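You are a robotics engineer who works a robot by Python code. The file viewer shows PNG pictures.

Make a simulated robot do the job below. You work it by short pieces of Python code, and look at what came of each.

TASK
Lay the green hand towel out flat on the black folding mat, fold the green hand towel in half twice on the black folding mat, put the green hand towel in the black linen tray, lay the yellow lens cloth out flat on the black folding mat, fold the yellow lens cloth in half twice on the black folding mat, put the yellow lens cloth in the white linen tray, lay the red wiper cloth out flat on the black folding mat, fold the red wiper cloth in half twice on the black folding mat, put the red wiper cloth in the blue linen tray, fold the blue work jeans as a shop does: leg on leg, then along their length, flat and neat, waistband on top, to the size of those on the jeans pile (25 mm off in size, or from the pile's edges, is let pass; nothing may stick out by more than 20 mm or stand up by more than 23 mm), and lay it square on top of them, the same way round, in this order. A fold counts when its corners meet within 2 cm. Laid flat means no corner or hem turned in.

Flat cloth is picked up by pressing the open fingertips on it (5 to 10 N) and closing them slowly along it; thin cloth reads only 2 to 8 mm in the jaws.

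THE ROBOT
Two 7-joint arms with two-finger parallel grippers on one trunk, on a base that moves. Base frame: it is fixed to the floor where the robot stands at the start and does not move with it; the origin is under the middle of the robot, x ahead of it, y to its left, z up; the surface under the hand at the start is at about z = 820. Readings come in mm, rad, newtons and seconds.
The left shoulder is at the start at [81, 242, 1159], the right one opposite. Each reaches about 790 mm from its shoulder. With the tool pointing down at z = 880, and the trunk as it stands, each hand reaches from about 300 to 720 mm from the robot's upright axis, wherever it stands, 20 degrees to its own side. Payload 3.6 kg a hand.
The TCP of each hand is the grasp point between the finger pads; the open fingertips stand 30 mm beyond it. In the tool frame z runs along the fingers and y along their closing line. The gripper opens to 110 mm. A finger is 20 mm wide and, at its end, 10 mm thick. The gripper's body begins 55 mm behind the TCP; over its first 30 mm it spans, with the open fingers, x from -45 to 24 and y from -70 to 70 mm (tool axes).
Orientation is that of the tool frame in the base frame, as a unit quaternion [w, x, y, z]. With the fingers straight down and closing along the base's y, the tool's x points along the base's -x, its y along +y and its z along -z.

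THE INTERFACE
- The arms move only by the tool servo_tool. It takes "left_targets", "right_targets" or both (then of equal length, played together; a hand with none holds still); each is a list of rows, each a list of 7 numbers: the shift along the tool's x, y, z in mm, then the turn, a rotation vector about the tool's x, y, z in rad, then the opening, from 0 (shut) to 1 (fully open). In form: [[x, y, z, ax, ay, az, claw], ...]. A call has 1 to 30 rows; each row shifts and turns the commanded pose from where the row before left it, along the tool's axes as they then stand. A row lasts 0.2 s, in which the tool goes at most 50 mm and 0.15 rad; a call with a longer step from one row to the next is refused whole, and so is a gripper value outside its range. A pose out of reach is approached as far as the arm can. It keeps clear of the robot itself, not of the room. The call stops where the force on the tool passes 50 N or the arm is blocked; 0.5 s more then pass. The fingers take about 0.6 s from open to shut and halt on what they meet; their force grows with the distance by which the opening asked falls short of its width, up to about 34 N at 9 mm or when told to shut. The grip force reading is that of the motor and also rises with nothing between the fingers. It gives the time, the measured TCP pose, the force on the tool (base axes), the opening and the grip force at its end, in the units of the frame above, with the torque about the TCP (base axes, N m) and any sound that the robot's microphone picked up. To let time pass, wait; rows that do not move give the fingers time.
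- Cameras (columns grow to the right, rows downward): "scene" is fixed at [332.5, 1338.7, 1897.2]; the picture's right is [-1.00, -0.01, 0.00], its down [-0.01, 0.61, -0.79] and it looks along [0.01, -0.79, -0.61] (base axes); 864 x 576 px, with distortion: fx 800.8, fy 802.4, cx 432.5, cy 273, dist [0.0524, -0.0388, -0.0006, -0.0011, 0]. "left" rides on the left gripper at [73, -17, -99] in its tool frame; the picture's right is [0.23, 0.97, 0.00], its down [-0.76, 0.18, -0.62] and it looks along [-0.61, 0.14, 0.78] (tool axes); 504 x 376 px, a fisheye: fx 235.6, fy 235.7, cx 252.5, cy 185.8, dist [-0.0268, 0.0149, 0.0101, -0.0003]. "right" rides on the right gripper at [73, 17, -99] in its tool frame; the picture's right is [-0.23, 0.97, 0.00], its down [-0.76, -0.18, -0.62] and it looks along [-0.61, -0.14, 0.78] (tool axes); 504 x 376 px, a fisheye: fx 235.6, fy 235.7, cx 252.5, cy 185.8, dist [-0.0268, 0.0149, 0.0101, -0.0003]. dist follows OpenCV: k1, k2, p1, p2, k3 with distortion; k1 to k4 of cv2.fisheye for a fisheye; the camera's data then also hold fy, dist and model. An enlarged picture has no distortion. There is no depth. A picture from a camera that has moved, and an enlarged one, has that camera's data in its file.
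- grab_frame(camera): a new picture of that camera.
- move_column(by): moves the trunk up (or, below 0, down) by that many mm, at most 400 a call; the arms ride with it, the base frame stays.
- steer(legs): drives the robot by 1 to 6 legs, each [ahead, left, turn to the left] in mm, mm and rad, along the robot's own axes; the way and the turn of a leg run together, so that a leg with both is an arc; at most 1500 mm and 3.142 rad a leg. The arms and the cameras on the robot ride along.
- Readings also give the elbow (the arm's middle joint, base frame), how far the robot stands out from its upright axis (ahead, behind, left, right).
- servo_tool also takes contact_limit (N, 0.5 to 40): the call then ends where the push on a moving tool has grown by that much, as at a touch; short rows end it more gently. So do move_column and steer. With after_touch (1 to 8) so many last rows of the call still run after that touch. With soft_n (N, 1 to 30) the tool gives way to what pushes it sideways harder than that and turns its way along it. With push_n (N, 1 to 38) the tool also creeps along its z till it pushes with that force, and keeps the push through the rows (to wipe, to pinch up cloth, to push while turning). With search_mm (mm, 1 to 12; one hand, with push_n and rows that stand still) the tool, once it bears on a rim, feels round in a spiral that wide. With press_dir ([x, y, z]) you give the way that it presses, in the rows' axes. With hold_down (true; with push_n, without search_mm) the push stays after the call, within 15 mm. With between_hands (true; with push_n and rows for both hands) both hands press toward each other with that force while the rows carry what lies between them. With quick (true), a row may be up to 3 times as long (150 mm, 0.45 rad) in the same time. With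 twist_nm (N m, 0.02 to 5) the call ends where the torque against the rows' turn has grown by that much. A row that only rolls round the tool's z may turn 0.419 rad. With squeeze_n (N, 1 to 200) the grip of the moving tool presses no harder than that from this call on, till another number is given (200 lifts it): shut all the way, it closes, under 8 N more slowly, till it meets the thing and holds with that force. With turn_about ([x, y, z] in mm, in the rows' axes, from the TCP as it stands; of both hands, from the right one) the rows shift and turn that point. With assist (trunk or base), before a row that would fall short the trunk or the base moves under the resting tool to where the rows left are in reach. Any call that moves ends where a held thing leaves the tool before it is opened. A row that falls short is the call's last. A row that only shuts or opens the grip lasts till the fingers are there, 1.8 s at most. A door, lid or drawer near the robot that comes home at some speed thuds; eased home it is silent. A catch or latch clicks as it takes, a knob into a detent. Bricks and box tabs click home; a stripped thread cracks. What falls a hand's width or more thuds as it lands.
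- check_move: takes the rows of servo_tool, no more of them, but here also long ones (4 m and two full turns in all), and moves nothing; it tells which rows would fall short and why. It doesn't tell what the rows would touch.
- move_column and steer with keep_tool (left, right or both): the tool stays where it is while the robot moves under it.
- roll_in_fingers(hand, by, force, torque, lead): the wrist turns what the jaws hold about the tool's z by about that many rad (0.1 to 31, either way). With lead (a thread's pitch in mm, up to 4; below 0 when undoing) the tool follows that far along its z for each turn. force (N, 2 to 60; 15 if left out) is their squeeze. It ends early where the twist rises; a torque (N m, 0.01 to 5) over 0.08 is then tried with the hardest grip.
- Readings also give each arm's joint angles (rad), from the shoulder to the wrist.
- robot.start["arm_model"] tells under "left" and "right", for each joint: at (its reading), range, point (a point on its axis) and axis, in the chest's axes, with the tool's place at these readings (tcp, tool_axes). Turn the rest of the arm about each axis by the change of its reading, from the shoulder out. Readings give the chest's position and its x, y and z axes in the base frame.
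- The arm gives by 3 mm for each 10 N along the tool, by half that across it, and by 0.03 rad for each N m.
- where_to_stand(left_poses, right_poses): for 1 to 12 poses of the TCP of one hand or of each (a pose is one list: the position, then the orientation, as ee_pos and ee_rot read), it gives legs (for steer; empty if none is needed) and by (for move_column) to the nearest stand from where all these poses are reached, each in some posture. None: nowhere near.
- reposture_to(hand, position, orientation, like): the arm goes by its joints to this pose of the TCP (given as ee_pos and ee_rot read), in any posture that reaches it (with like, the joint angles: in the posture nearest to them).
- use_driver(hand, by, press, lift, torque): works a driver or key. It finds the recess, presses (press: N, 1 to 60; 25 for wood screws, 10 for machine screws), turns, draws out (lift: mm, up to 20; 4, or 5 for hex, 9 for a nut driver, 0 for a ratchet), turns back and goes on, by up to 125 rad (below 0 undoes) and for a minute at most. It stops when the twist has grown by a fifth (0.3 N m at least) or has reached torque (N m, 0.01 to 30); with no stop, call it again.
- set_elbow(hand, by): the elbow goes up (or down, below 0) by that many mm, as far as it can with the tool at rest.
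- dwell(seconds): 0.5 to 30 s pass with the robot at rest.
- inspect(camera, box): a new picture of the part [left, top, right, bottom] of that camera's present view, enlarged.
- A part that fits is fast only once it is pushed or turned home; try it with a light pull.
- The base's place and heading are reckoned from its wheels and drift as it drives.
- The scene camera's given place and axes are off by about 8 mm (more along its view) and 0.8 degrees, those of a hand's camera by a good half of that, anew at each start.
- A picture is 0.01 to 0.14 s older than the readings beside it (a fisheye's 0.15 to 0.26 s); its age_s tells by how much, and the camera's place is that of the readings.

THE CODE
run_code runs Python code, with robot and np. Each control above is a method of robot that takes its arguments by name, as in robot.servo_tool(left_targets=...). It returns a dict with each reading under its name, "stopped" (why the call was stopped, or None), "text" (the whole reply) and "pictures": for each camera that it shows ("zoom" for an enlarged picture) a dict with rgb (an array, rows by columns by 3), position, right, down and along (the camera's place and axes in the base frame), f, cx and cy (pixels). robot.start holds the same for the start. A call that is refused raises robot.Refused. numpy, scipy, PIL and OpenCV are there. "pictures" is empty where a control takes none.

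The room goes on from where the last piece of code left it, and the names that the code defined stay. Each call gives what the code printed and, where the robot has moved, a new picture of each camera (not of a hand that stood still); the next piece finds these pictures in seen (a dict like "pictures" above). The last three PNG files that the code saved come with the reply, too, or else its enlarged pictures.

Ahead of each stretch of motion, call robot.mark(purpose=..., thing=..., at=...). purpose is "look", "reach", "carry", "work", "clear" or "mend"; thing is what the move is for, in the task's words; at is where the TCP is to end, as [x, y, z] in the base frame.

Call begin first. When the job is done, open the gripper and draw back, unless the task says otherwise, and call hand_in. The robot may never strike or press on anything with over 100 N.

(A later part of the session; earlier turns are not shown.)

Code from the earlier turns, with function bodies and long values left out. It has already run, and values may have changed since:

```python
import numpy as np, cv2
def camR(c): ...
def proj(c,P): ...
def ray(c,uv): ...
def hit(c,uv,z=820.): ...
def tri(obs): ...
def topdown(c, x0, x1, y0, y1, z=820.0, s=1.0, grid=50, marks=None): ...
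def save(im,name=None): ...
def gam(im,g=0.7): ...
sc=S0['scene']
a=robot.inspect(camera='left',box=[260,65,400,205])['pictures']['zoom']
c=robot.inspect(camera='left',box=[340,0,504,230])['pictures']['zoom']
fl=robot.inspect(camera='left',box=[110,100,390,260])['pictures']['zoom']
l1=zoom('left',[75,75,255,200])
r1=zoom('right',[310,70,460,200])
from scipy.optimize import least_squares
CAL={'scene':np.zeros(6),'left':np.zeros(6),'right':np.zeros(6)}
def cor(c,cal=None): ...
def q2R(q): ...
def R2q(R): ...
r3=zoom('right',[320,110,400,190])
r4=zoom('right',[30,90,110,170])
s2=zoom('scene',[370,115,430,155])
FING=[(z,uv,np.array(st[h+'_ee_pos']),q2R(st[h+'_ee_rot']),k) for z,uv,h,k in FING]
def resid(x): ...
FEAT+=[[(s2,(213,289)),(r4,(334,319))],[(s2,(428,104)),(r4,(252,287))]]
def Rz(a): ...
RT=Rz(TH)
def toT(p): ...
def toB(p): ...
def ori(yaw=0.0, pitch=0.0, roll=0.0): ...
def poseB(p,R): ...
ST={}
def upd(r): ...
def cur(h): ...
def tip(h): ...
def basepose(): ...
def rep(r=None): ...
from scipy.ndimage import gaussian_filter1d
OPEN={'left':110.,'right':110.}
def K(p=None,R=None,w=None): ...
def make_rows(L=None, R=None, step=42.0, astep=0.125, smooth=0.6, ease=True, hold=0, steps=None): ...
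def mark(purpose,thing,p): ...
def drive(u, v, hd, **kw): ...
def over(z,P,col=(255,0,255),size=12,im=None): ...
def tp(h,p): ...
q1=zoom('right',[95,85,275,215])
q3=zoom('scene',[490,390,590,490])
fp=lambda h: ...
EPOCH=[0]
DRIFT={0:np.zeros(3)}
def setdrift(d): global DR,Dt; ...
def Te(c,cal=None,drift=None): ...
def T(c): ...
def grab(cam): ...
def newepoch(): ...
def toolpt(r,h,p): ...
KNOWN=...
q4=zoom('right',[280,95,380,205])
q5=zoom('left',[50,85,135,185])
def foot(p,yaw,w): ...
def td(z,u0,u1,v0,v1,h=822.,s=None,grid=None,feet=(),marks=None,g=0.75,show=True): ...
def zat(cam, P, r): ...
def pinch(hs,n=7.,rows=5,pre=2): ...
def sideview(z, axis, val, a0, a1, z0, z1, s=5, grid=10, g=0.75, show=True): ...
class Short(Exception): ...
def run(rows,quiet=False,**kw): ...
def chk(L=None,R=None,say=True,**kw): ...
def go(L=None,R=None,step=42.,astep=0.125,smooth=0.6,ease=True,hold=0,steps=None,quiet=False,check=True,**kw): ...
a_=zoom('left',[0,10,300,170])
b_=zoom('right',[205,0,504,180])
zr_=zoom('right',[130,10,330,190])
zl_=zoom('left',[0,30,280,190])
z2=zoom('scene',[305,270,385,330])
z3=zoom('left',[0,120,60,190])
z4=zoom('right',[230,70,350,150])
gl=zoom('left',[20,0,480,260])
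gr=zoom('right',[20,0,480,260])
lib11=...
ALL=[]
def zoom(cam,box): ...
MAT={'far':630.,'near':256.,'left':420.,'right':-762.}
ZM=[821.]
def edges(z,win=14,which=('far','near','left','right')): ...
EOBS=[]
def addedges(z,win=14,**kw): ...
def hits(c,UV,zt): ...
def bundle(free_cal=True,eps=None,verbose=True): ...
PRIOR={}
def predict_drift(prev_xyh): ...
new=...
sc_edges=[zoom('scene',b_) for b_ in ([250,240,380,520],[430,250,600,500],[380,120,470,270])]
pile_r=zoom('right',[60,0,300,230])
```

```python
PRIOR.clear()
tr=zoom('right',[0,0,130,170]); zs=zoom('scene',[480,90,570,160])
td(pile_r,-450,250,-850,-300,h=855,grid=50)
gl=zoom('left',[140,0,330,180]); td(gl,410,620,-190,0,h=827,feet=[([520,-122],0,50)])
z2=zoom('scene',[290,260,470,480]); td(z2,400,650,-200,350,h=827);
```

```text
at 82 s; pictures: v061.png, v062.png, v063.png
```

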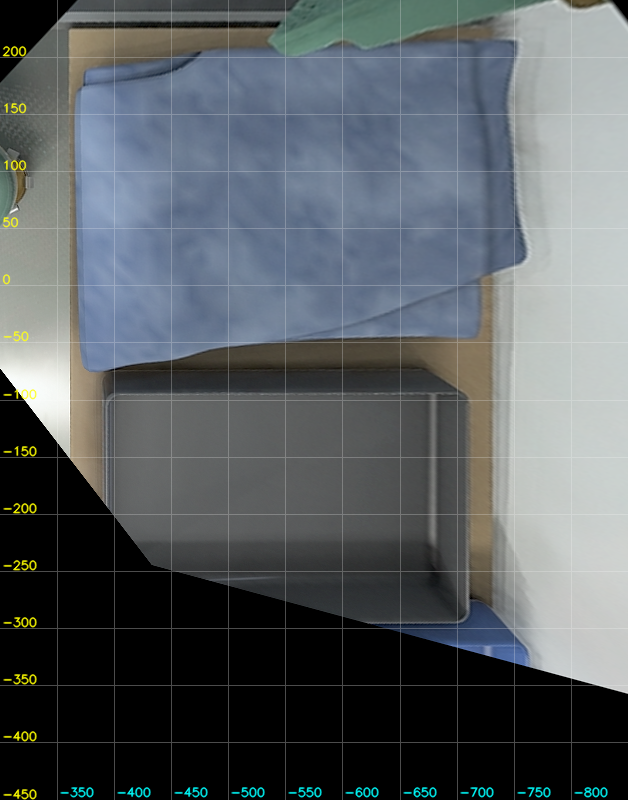

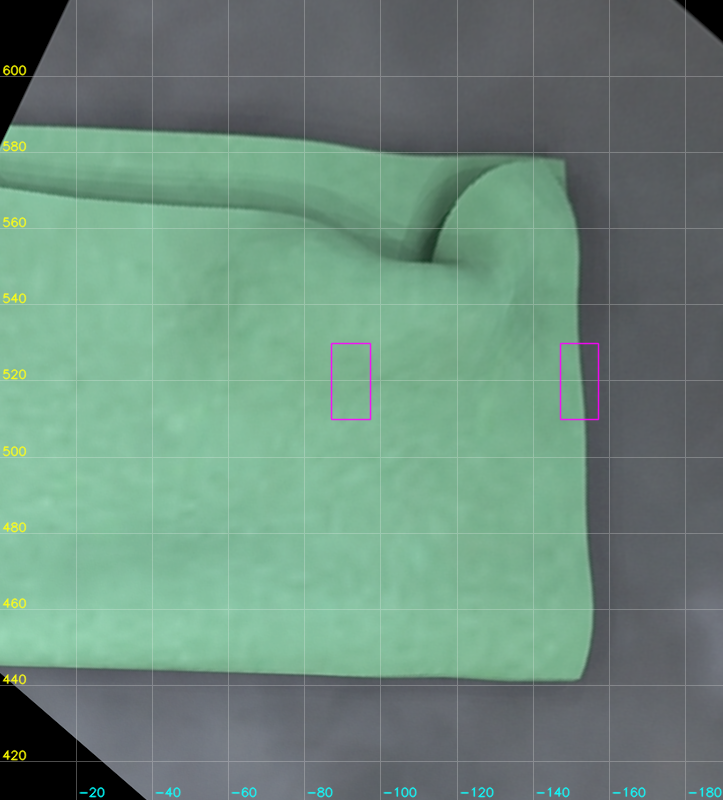

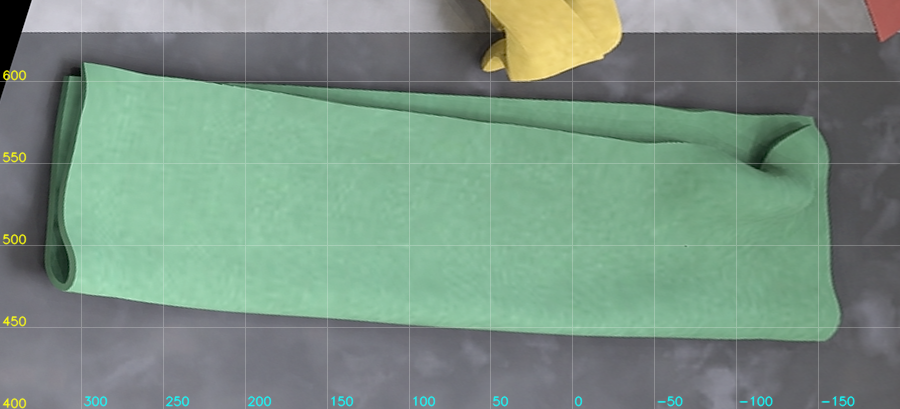

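```python
lib12=r'''
def pinch(hs,n=7.,rows=5,pre=2,keep=None,quiet=False):
    # keep: {hand: table-frame direction of the finger that stays put}
    kw={}
    for h in hs:
        w=OPEN[h]/110; dy=0.
        if keep and h in keep:
            dy=float(np.sign(cur(h)[1][:,1]@np.array(keep[h],float)))*max(OPEN[h]-keep.get('end',5),0)/2/rows
        kw[h+'_targets']=[[0,0,0,0,0,0,w]]*pre+[[0,dy,0,0,0,0,w*(1-(i+1)/rows)] for i in range(rows)]+[[0,0,0,0,0,0,0]]
    return run(kw,push_n=n,quiet=quiet)
'''
open('lib.py','a').write(lib12); exec(lib12)
chk(L=[K([518,-122,880],ori(0),46),K([518,-122,830]),K([525,-20,920]),K([532,70,985]),K([540,170,915],ori(-5,0,-20)),K([545,243,845],ori(-6,0,-30))])
mark('reach','green hand towel',[518,-122,827])
r=go(L=[K([518,-120,880],ori(-6),50),K([518,-122,832],ori(1),46)],quiet=True)
r=pinch(['left'],n=8,rows=6,keep={'left':[0,1,0],'end':10})
z=zoom('left',[150,40,370,220]); save(z['rgb'])
```

```text
22 rows; every row is in reach
L tip [ 520.2 -104.9  826.2] z-ax [ 0.01 -0.01 -1.  ] yaw 1 w 8.8 F [ 0.5 -2.3  8.1] grip 5.2 elb [ 446.  165. 1132.]
R tip [ 192.3 -416.8 1058.5] z-ax [-0.01  0.   -1.  ] yaw -39 w 39.8 F [0.4 0.2 0. ] grip 0.0 elb [ -73. -520. 1330.]
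t 86.2 base [-15.361  21.074  -0.51 ]
at 86 s; pictures: scene, left, v064.png
```

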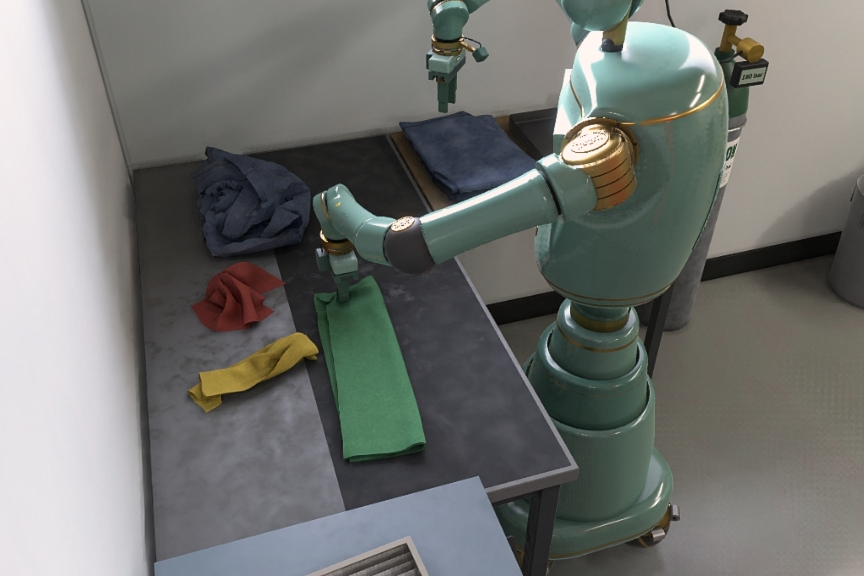

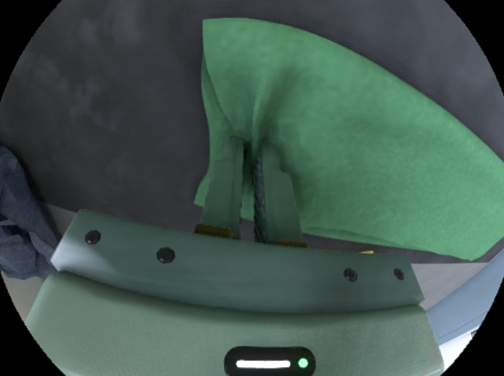

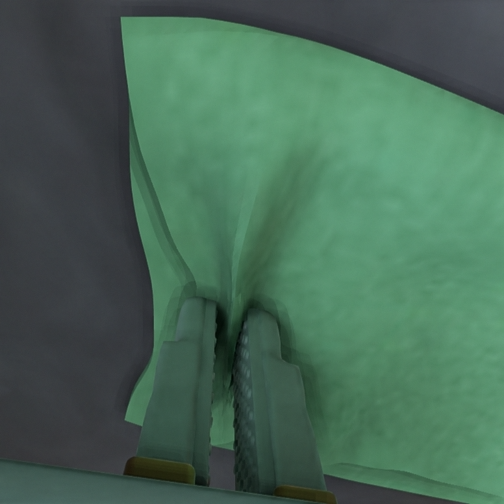

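```python
td(z,430,610,-190,-30,h=826)
mark('work','green hand towel',[545,243,845])
r=go(L=[K([521,-85,860]),K([523,-55,895])],step=22)
z=zoom('left',[130,20,370,230]); save(z['rgb'])
z2=zoom('scene',[290,240,410,360]); save(z2['rgb'])
```

```text
L tip [521.2 -55.7 891.7] z-ax [ 0. -0. -1.] yaw 1 w 4.4 F [ 0.7  0.3 -0.6] grip 29.7 elb [ 457.  226. 1169.]
R tip [ 192.8 -416.9 1058.5] z-ax [-0.01  0.   -1.  ] yaw -39 w 39.8 F [-0.1 -0.6 -0.4] grip 0.1 elb [ -73. -520. 1330.]
t 87.7 base [-15.456  21.106  -0.51 ]
at 88 s; pictures: scene, left, v065.png, v066.png, v067.png
```

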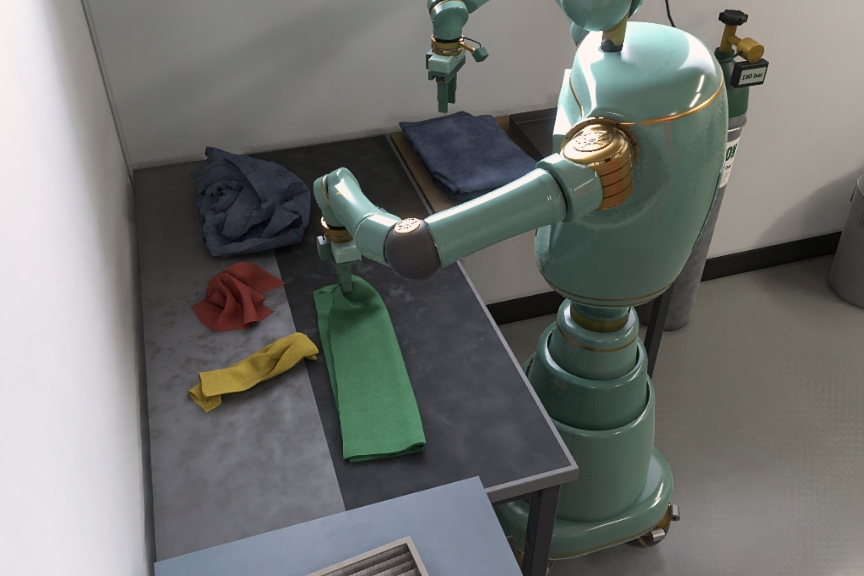

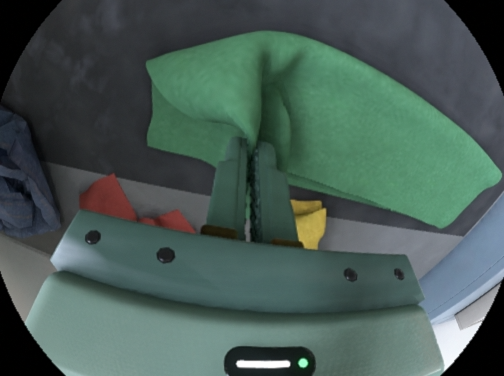

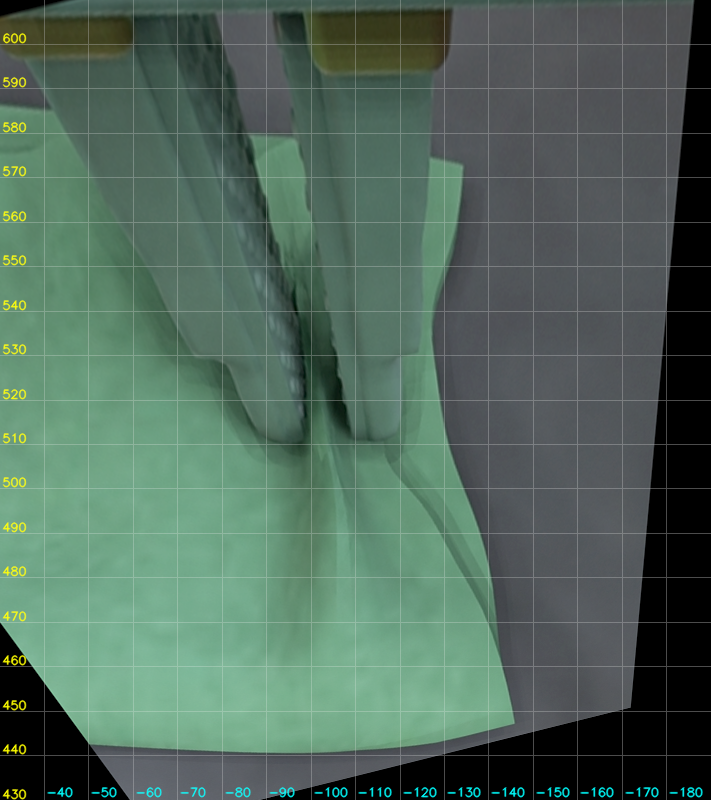

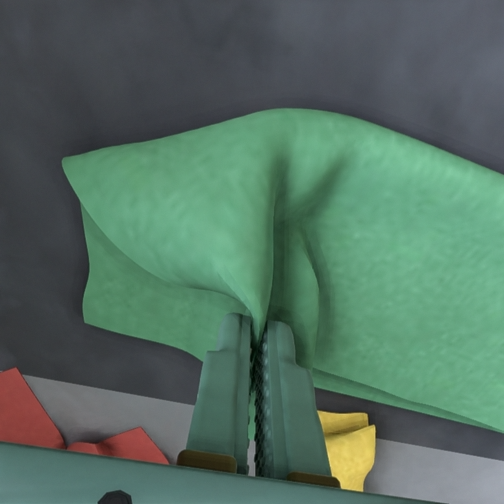

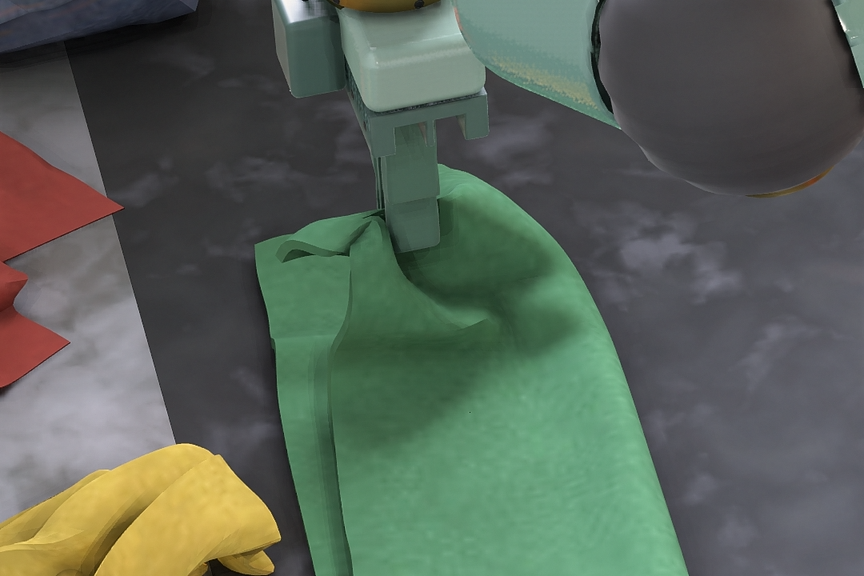

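```python
mark('mend','green hand towel',[520,-105,830])
r=go(L=[K([520,-88,858]),K([519,-105,829])],step=22,quiet=True)
r=go(L=[K([519,-124,827],None,46),K([519,-126,870],None,56)],steps=[7,28],smooth=0.2,ease=False)
z=zoom('left',[130,0,370,230]); save(z['rgb']); td(z,420,620,-190,-20,h=826)
z2=zoom('scene',[290,240,410,360]); save(z2['rgb'])
```

```text
L tip [ 518.8 -124.   867.8] z-ax [ 0.  0. -1.] yaw 1 w 55.8 F [ 0.4  0.5 -0.1] grip 0.0 elb [ 448.  149. 1149.]
R tip [ 192.8 -416.9 1058.4] z-ax [-0.01  0.   -1.  ] yaw -39 w 39.8 F [0.1 0.3 0.3] grip 0.1 elb [ -73. -520. 1330.]
t 90.7 base [-15.456  21.106  -0.51 ]
at 91 s; pictures: scene, left, v068.png, v069.png, v070.png
```

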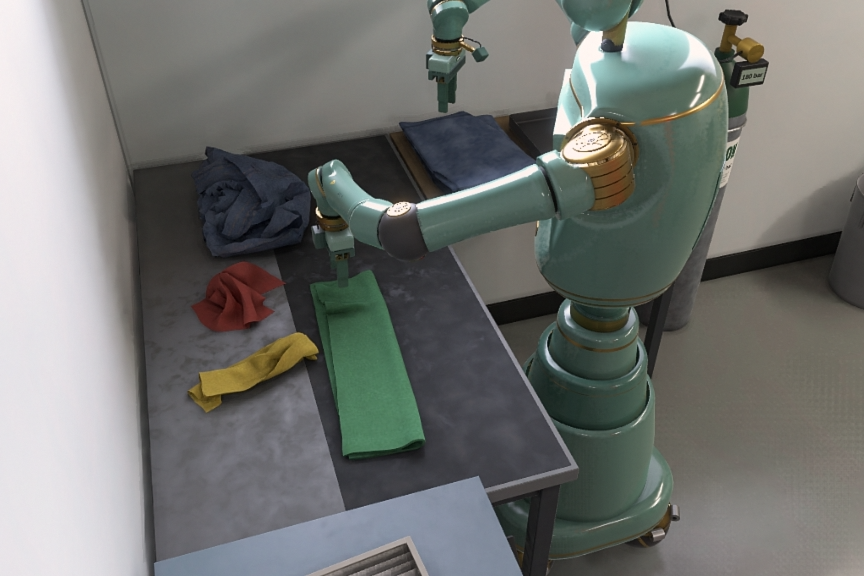

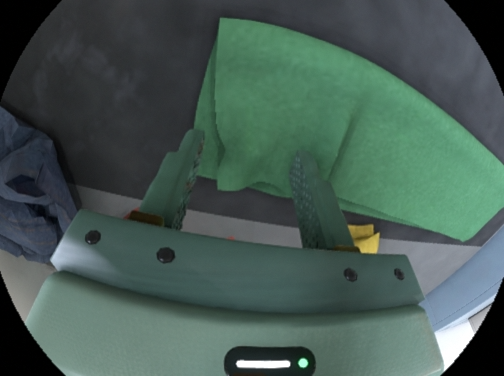

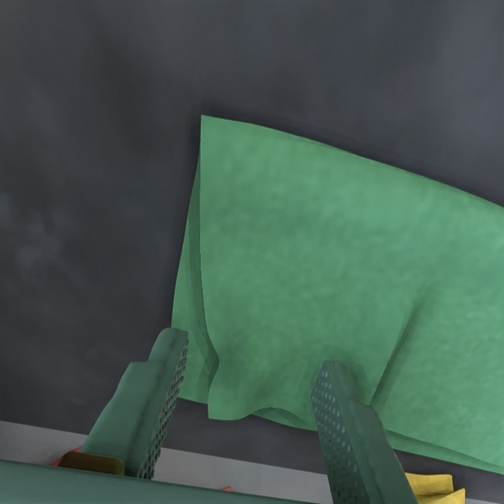

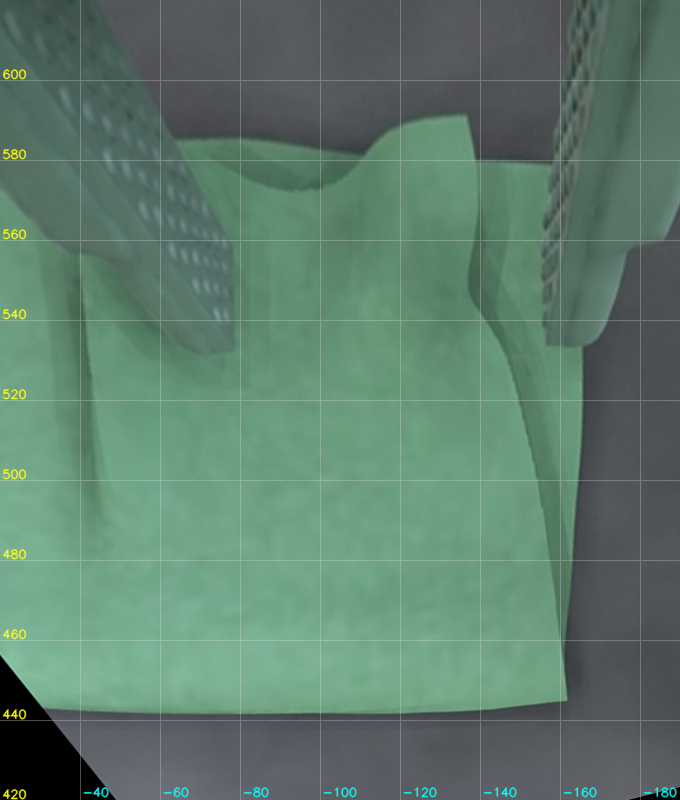

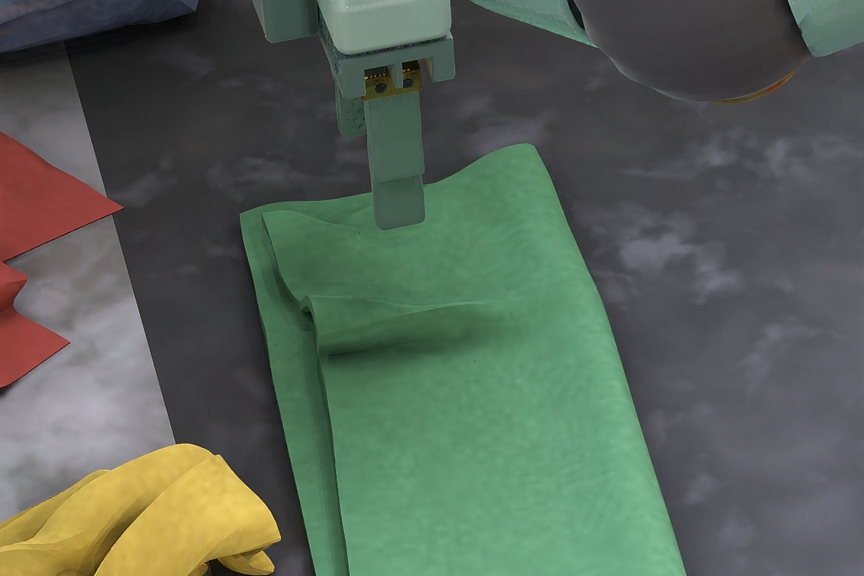

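```python
print(hit(T(z2),(312,297),845),hit(T(z2),(328,355),827),hit(T(z2),(262,213),828),hit(T(z2),(240,213),823))
mark('mend','green hand towel',[548,-80,827])
r=go(L=[K([535,-90,875]),K([548,-57,865],ori(0),62),K([548,-55,830],ori(0),62)],step=28,smooth=0.3,quiet=True)
sy=float(np.sign(cur('left')[1][:,1]@np.array([0,-1,0])))
rows=[[0,0,0,0,0,0,62/110]]*2+[[0,sy*3.5,0,0,0,0,(62+7*(i+1))/110] for i in range(6)]
r=run({'left_targets':rows},push_n=4)
r=go(L=[K([545,-80,850]),K([528,-132,868],None,60)],step=28,smooth=0.3)
z=zoom('left',[130,0,370,230]); td(z,420,620,-190,-20,h=826)
z2=zoom('scene',[290,240,410,360]); save(z2['rgb'])
```

```text
[561.1153 -82.6349 845.    ] [559.4073 -65.0222 827.    ] [ 567.307  -164.9892  828.    ] [ 575.704  -174.0675  823.    ]
L tip [549.7 -76.5 828.6] z-ax [ 0.  0. -1.] yaw 1 w 103.9 F [-0.5  1.4  4.5] grip 0.0 elb [ 448.  181. 1132.]
R tip [ 192.5 -416.7 1058.6] z-ax [-0.01  0.   -1.  ] yaw -39 w 39.8 F [ 0.2 -0.6 -0.1] grip 0.1 elb [ -73. -520. 1330.]
t 93.9 base [-15.456  21.106  -0.51 ]
L tip [ 527.4 -131.9  864.4] z-ax [ 0.  0. -1.] yaw 0 w 60.0 F [ 0.  -0.2  0.9] grip 0.1 elb [ 447.  141. 1146.]
R tip [ 192.9 -416.8 1058.5] z-ax [-0.01  0.   -1.  ] yaw -39 w 39.8 F [ 1.6 -0.2 -0.3] grip 0.0 elb [ -73. -520. 1330.]
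t 95.2 base [-15.456  21.106  -0.51 ]
at 95 s; pictures: scene, left, v071.png, v072.png
```

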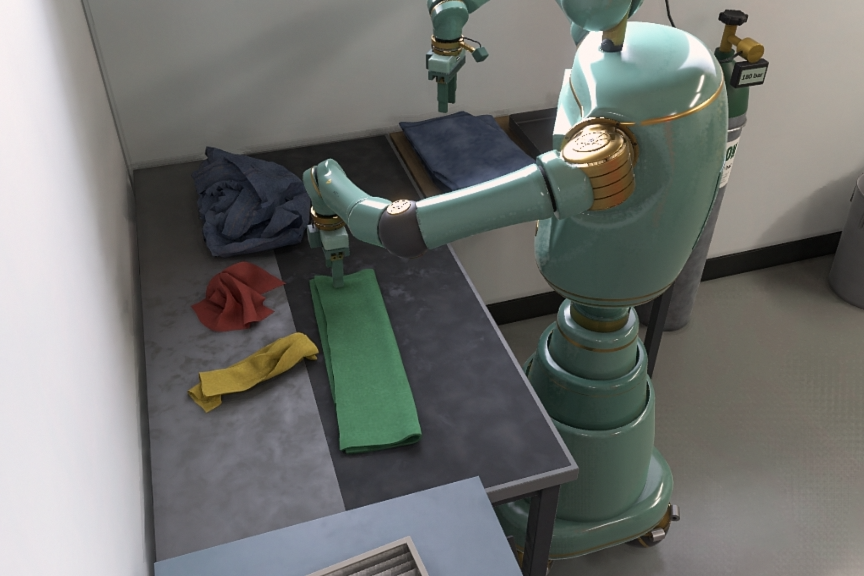

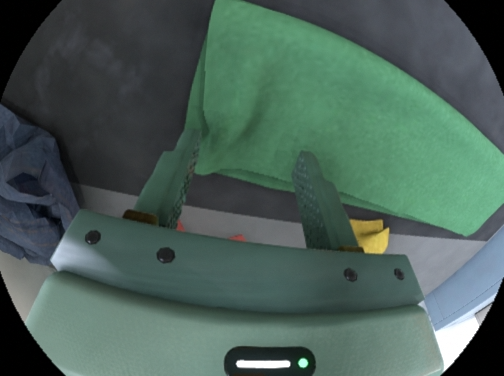

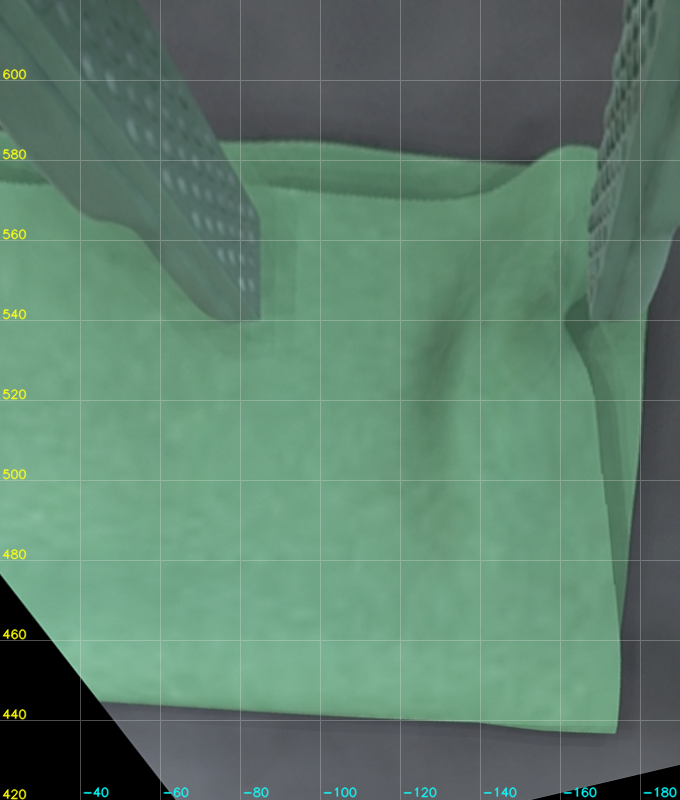

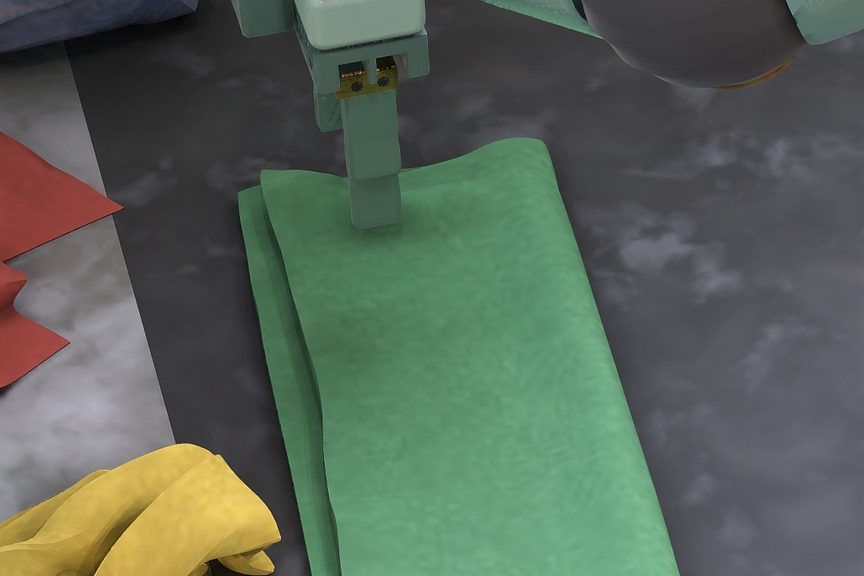

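```python
lib13=r'''
def edgepinch(h,inner,roll_add=3.5,n=7.,rows=7,end=10,pre=2,quiet=False):
    # the inner finger (on side 'inner', table frame) stays; the hand tilts further so that the outer finger keeps low
    w=OPEN[h]/110; s=float(np.sign(cur(h)[1][:,1]@np.array(inner,float)))
    dy=s*(OPEN[h]-end)/2/rows; ax=-s*np.radians(roll_add)/rows
    rr=[[0,0,0,0,0,0,w]]*pre+[[0,dy,0,ax,0,0,w*(1-(i+1)/rows)] for i in range(rows)]+[[0,0,0,0,0,0,0]]*2
    return run({h+'_targets':rr},push_n=n,quiet=quiet)
'''
open('lib.py','a').write(lib13); exec(lib13)
mark('reach','green hand towel',[517,-153,824])
r=go(L=[K([519,-150,850],ori(0,0,3.5),66),K([517,-153,827],ori(0,0,3.5),66)],step=22,smooth=0.3,quiet=True)
r=edgepinch('left',[0,1,0])
z=zoom('left',[150,20,370,220]); save(z['rgb'])
z2=zoom('scene',[290,240,410,360]); save(z2['rgb'])
```

```text
L tip [ 518.2 -123.7  826.1] z-ax [ 0.    0.12 -0.99] yaw 0 w 7.5 F [ 0.7 -1.8  6.3] grip 22.6 elb [ 432.  116. 1129.]
R tip [ 192.4 -417.  1058.5] z-ax [-0.01  0.   -1.  ] yaw -39 w 39.8 F [ 0.4 -0.4 -0.2] grip 0.1 elb [ -73. -520. 1330.]
t 98.9 base [-15.361  21.074  -0.51 ]
at 99 s; pictures: scene, left, v073.png, v074.png
```

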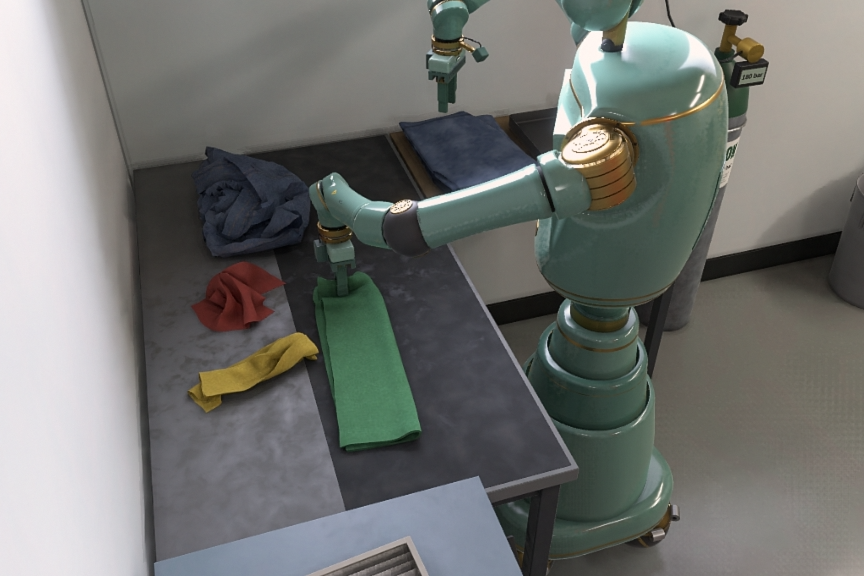

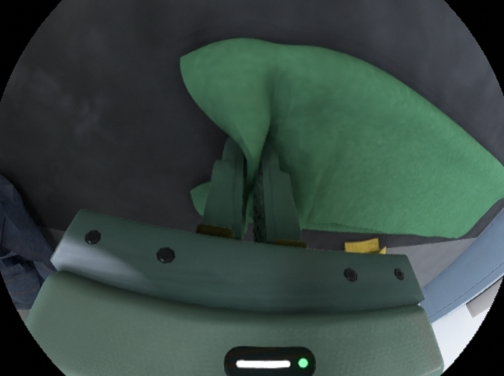

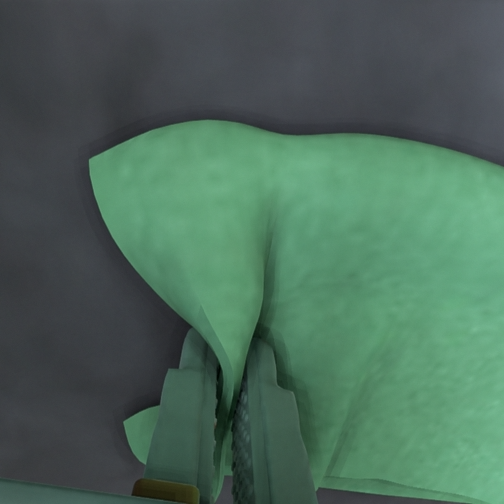

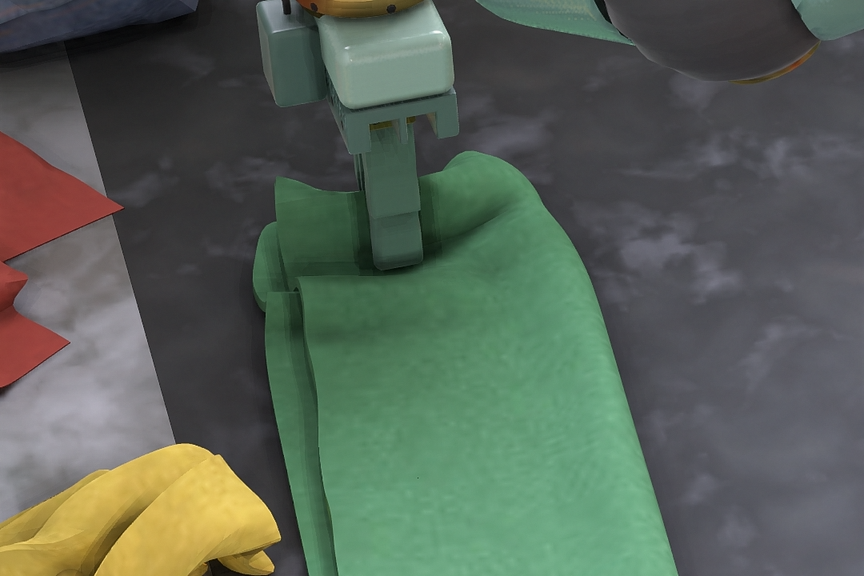

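```python
mark('work','green hand towel',[545,220,845])
r=go(L=[K([520,-95,865],ori(0,0,5)),K([524,-30,930],ori(-1,0,-3))],step=24)
z=zoom('left',[130,20,370,230]); save(z['rgb'])
z2=zoom('scene',[270,230,470,460]); save(z2['rgb'])
```

```text
L tip [522.1 -28.6 926.9] z-ax [-0.   -0.05 -1.  ] yaw -1 w 7.1 F [ 0.1 -0.6 -0.9] grip 20.5 elb [ 456.  261. 1178.]
R tip [ 192.8 -416.9 1058.5] z-ax [-0.01  0.   -1.  ] yaw -39 w 39.8 F [-0.6  0.5  0.9] grip 0.0 elb [ -73. -520. 1330.]
t 100.8 base [-15.456  21.106  -0.51 ]
at 101 s; pictures: scene, left, v075.png, v076.png
```

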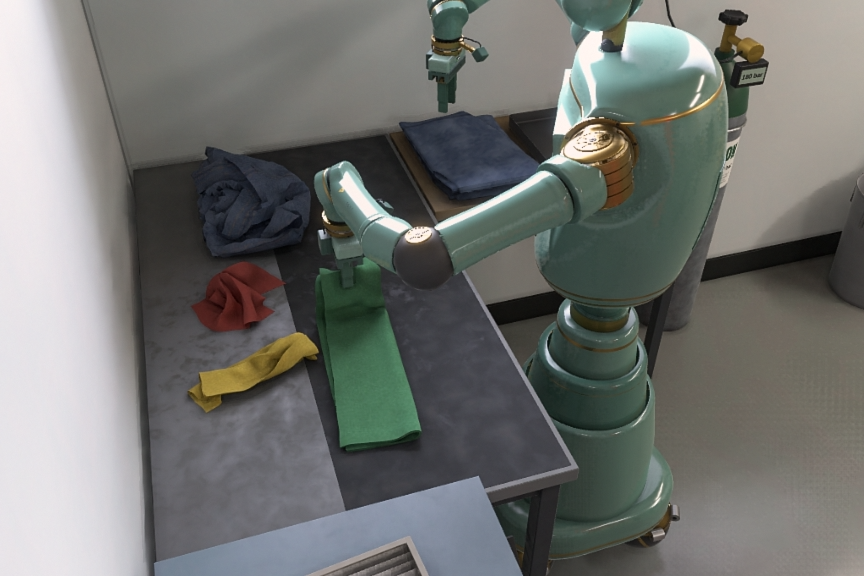

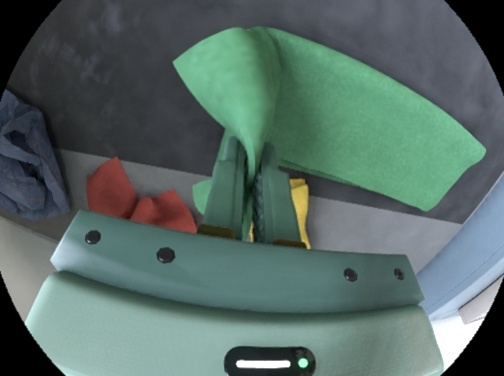

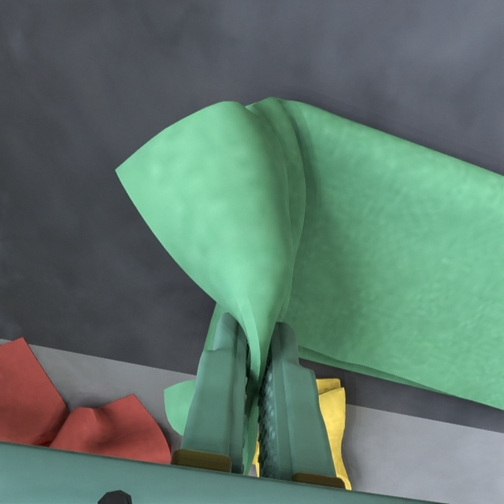

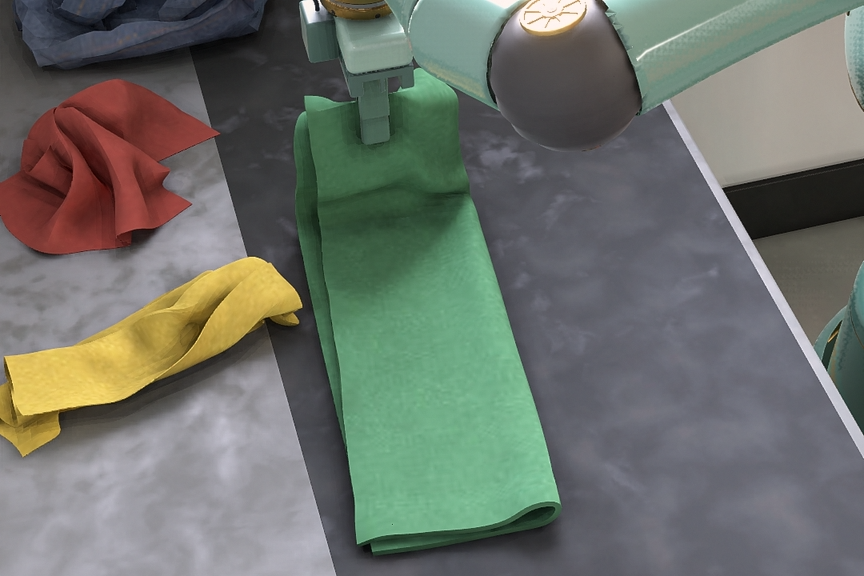

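```python
E=[hit(T(z2),(356,543),827),hit(T(z2),(373,553),822),hit(T(z2),(558,512),828)]; print(np.round(E,1))
Lk=[K([530,45,985],ori(-3,0,-15)),K([540,130,925],ori(-5,0,-30)),K([546,195,868],ori(-6,0,-42))]
r=go(L=Lk,step=26,hold=1)
z=zoom('left',[110,0,400,230]); save(z['rgb'])
z2=zoom('scene',[280,300,480,480]); save(z2['rgb']); td(z,430,650,0,340,h=826);
```

```text
[[611.8 272.2 827. ]
 [602.2 279.8 822. ]
 [475.2 288.3 828. ]]
L tip [544.7 192.6 866.3] z-ax [-0.07 -0.67 -0.74] yaw -5 w 6.9 F [-0.4 -0.8  0.7] grip 20.4 elb [ 347.  447. 1198.]
R tip [ 192.7 -416.5 1058.6] z-ax [-0.01  0.   -1.  ] yaw -39 w 39.8 F [-0.2  0.8  0.5] grip 0.1 elb [ -73. -520. 1330.]
t 104.2 base [-15.456  21.106  -0.51 ]
at 105 s; pictures: scene, left, v077.png, v078.png, v079.png
```

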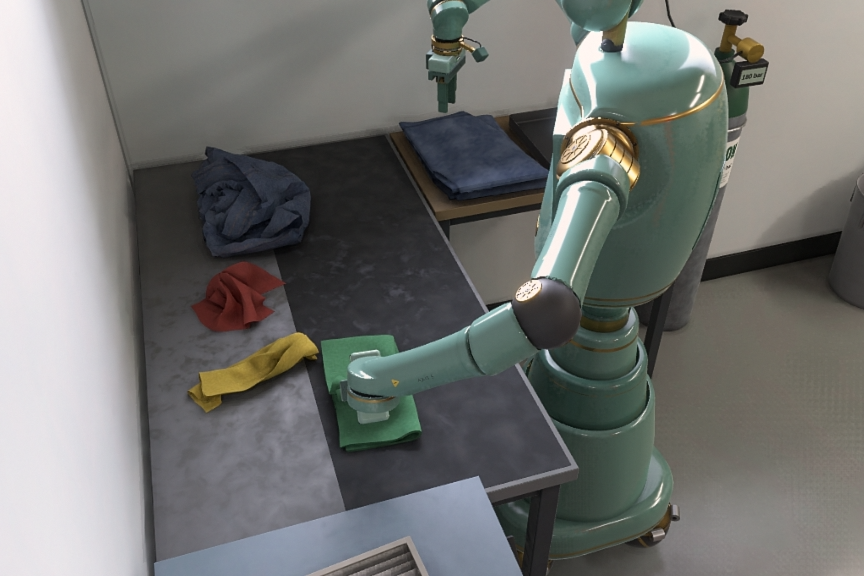

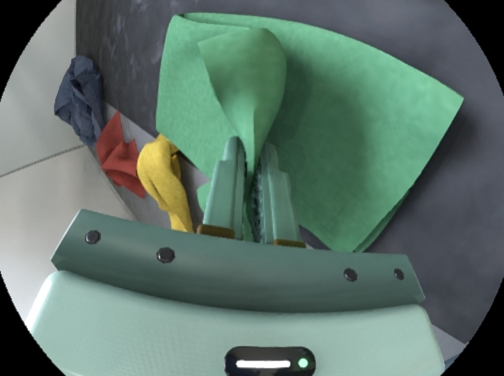

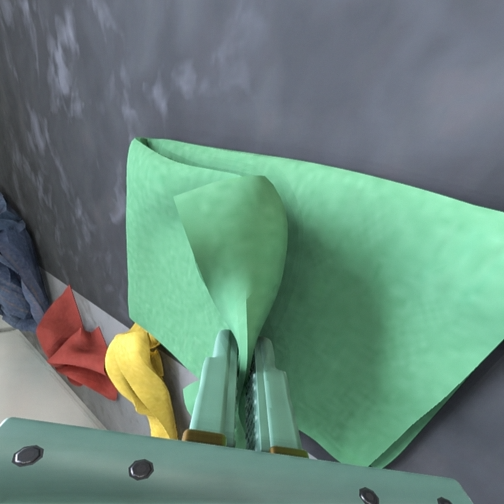

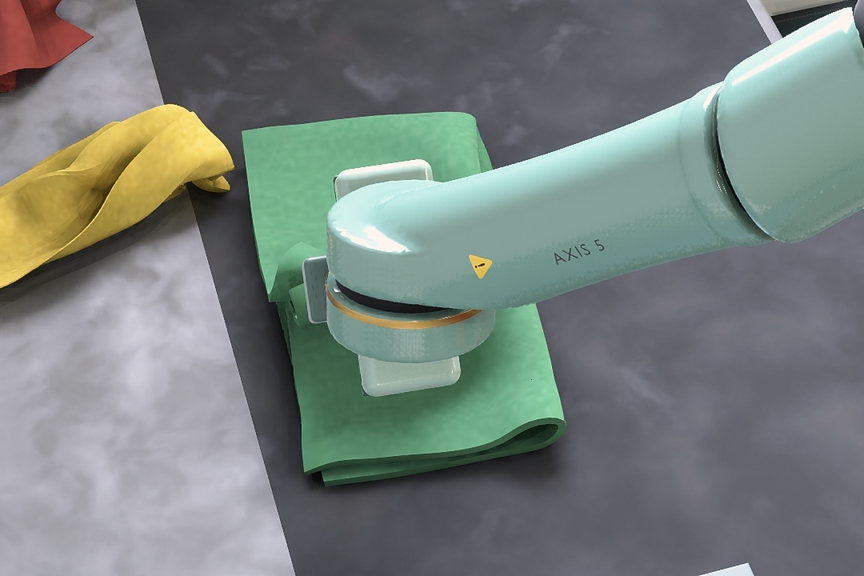

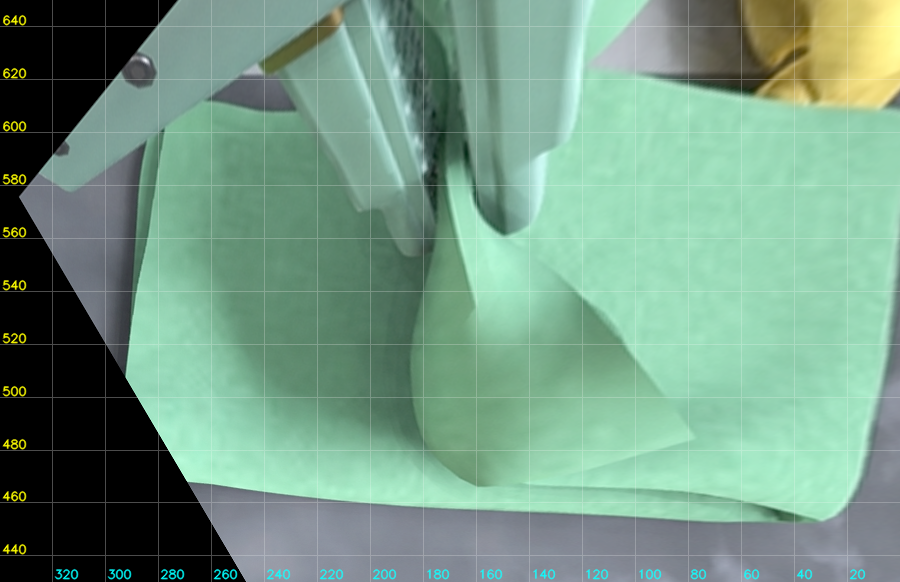

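```python
print(tri([(T(z2),(243,130)),(T(z),(128,315))]), tri([(T(z2),(474,118)),(T(z),(133,140))]))
r=go(L=[K([545,219,843],ori(-6,0,-42))],step=14,hold=1)
z=zoom('left',[110,0,400,230]); save(z['rgb'])
z2=zoom('scene',[280,300,480,480]); save(z2['rgb'])
```

```text
(array([591.3196,  24.367 , 842.4439]), [0.49448348487483446, 0.4944834848748601]) (array([457.0868,  53.329 , 841.0178]), [0.06219939860757928, 0.0621993986074682])
L tip [545.4 220.3 843.7] z-ax [-0.07 -0.66 -0.75] yaw -6 w 7.0 F [ 0.2 -0.3  1. ] grip 19.6 elb [ 347.  442. 1187.]
R tip [ 192.8 -416.7 1058.6] z-ax [-0.01  0.   -1.  ] yaw -39 w 39.8 F [-0.2  0.2  0.4] grip 0.1 elb [ -73. -520. 1330.]
t 105.7 base [-15.456  21.106  -0.51 ]
at 106 s; pictures: scene, left, v080.png, v081.png
```

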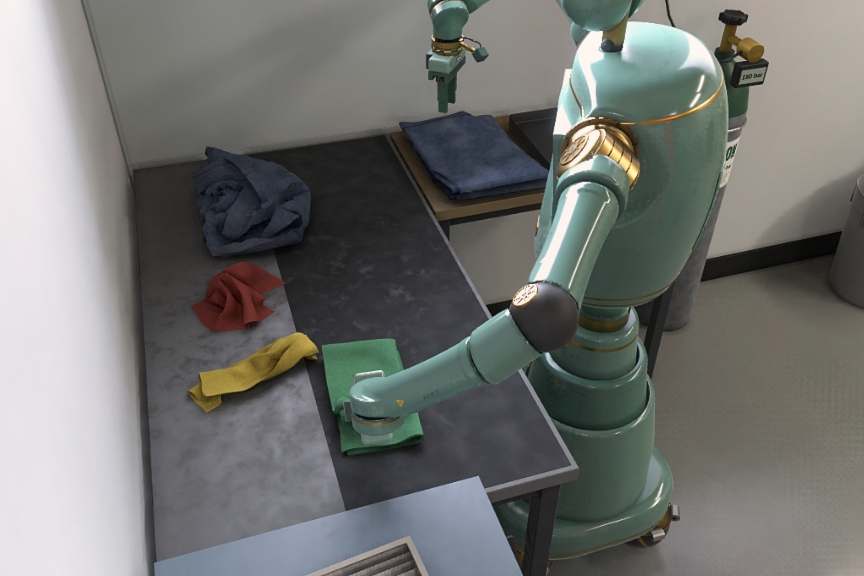

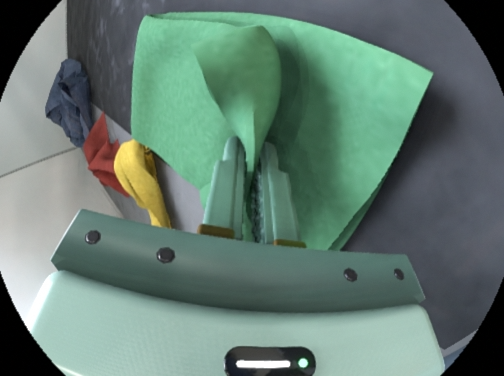

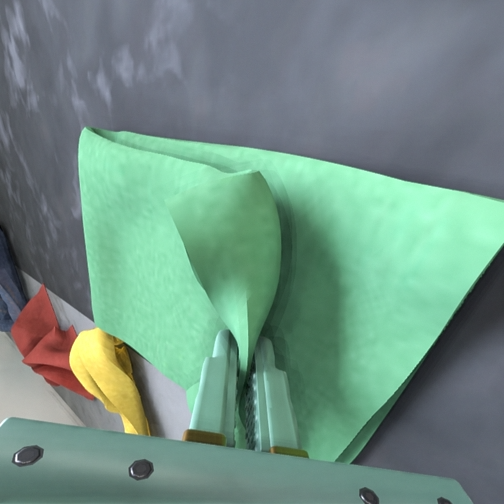

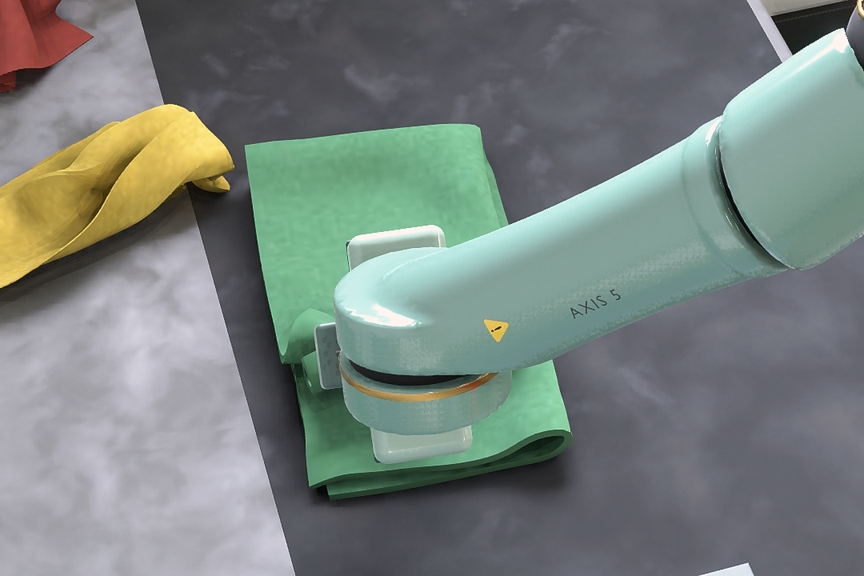

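```python
td(z2,420,660,0,330,h=835,grid=20)
td(z,420,660,0,330,h=835,grid=20)
z3=zoom('scene',[310,330,390,440]); save(z3['rgb'])
```

```text
at 106 s; pictures: v082.png, v083.png, v084.png
```

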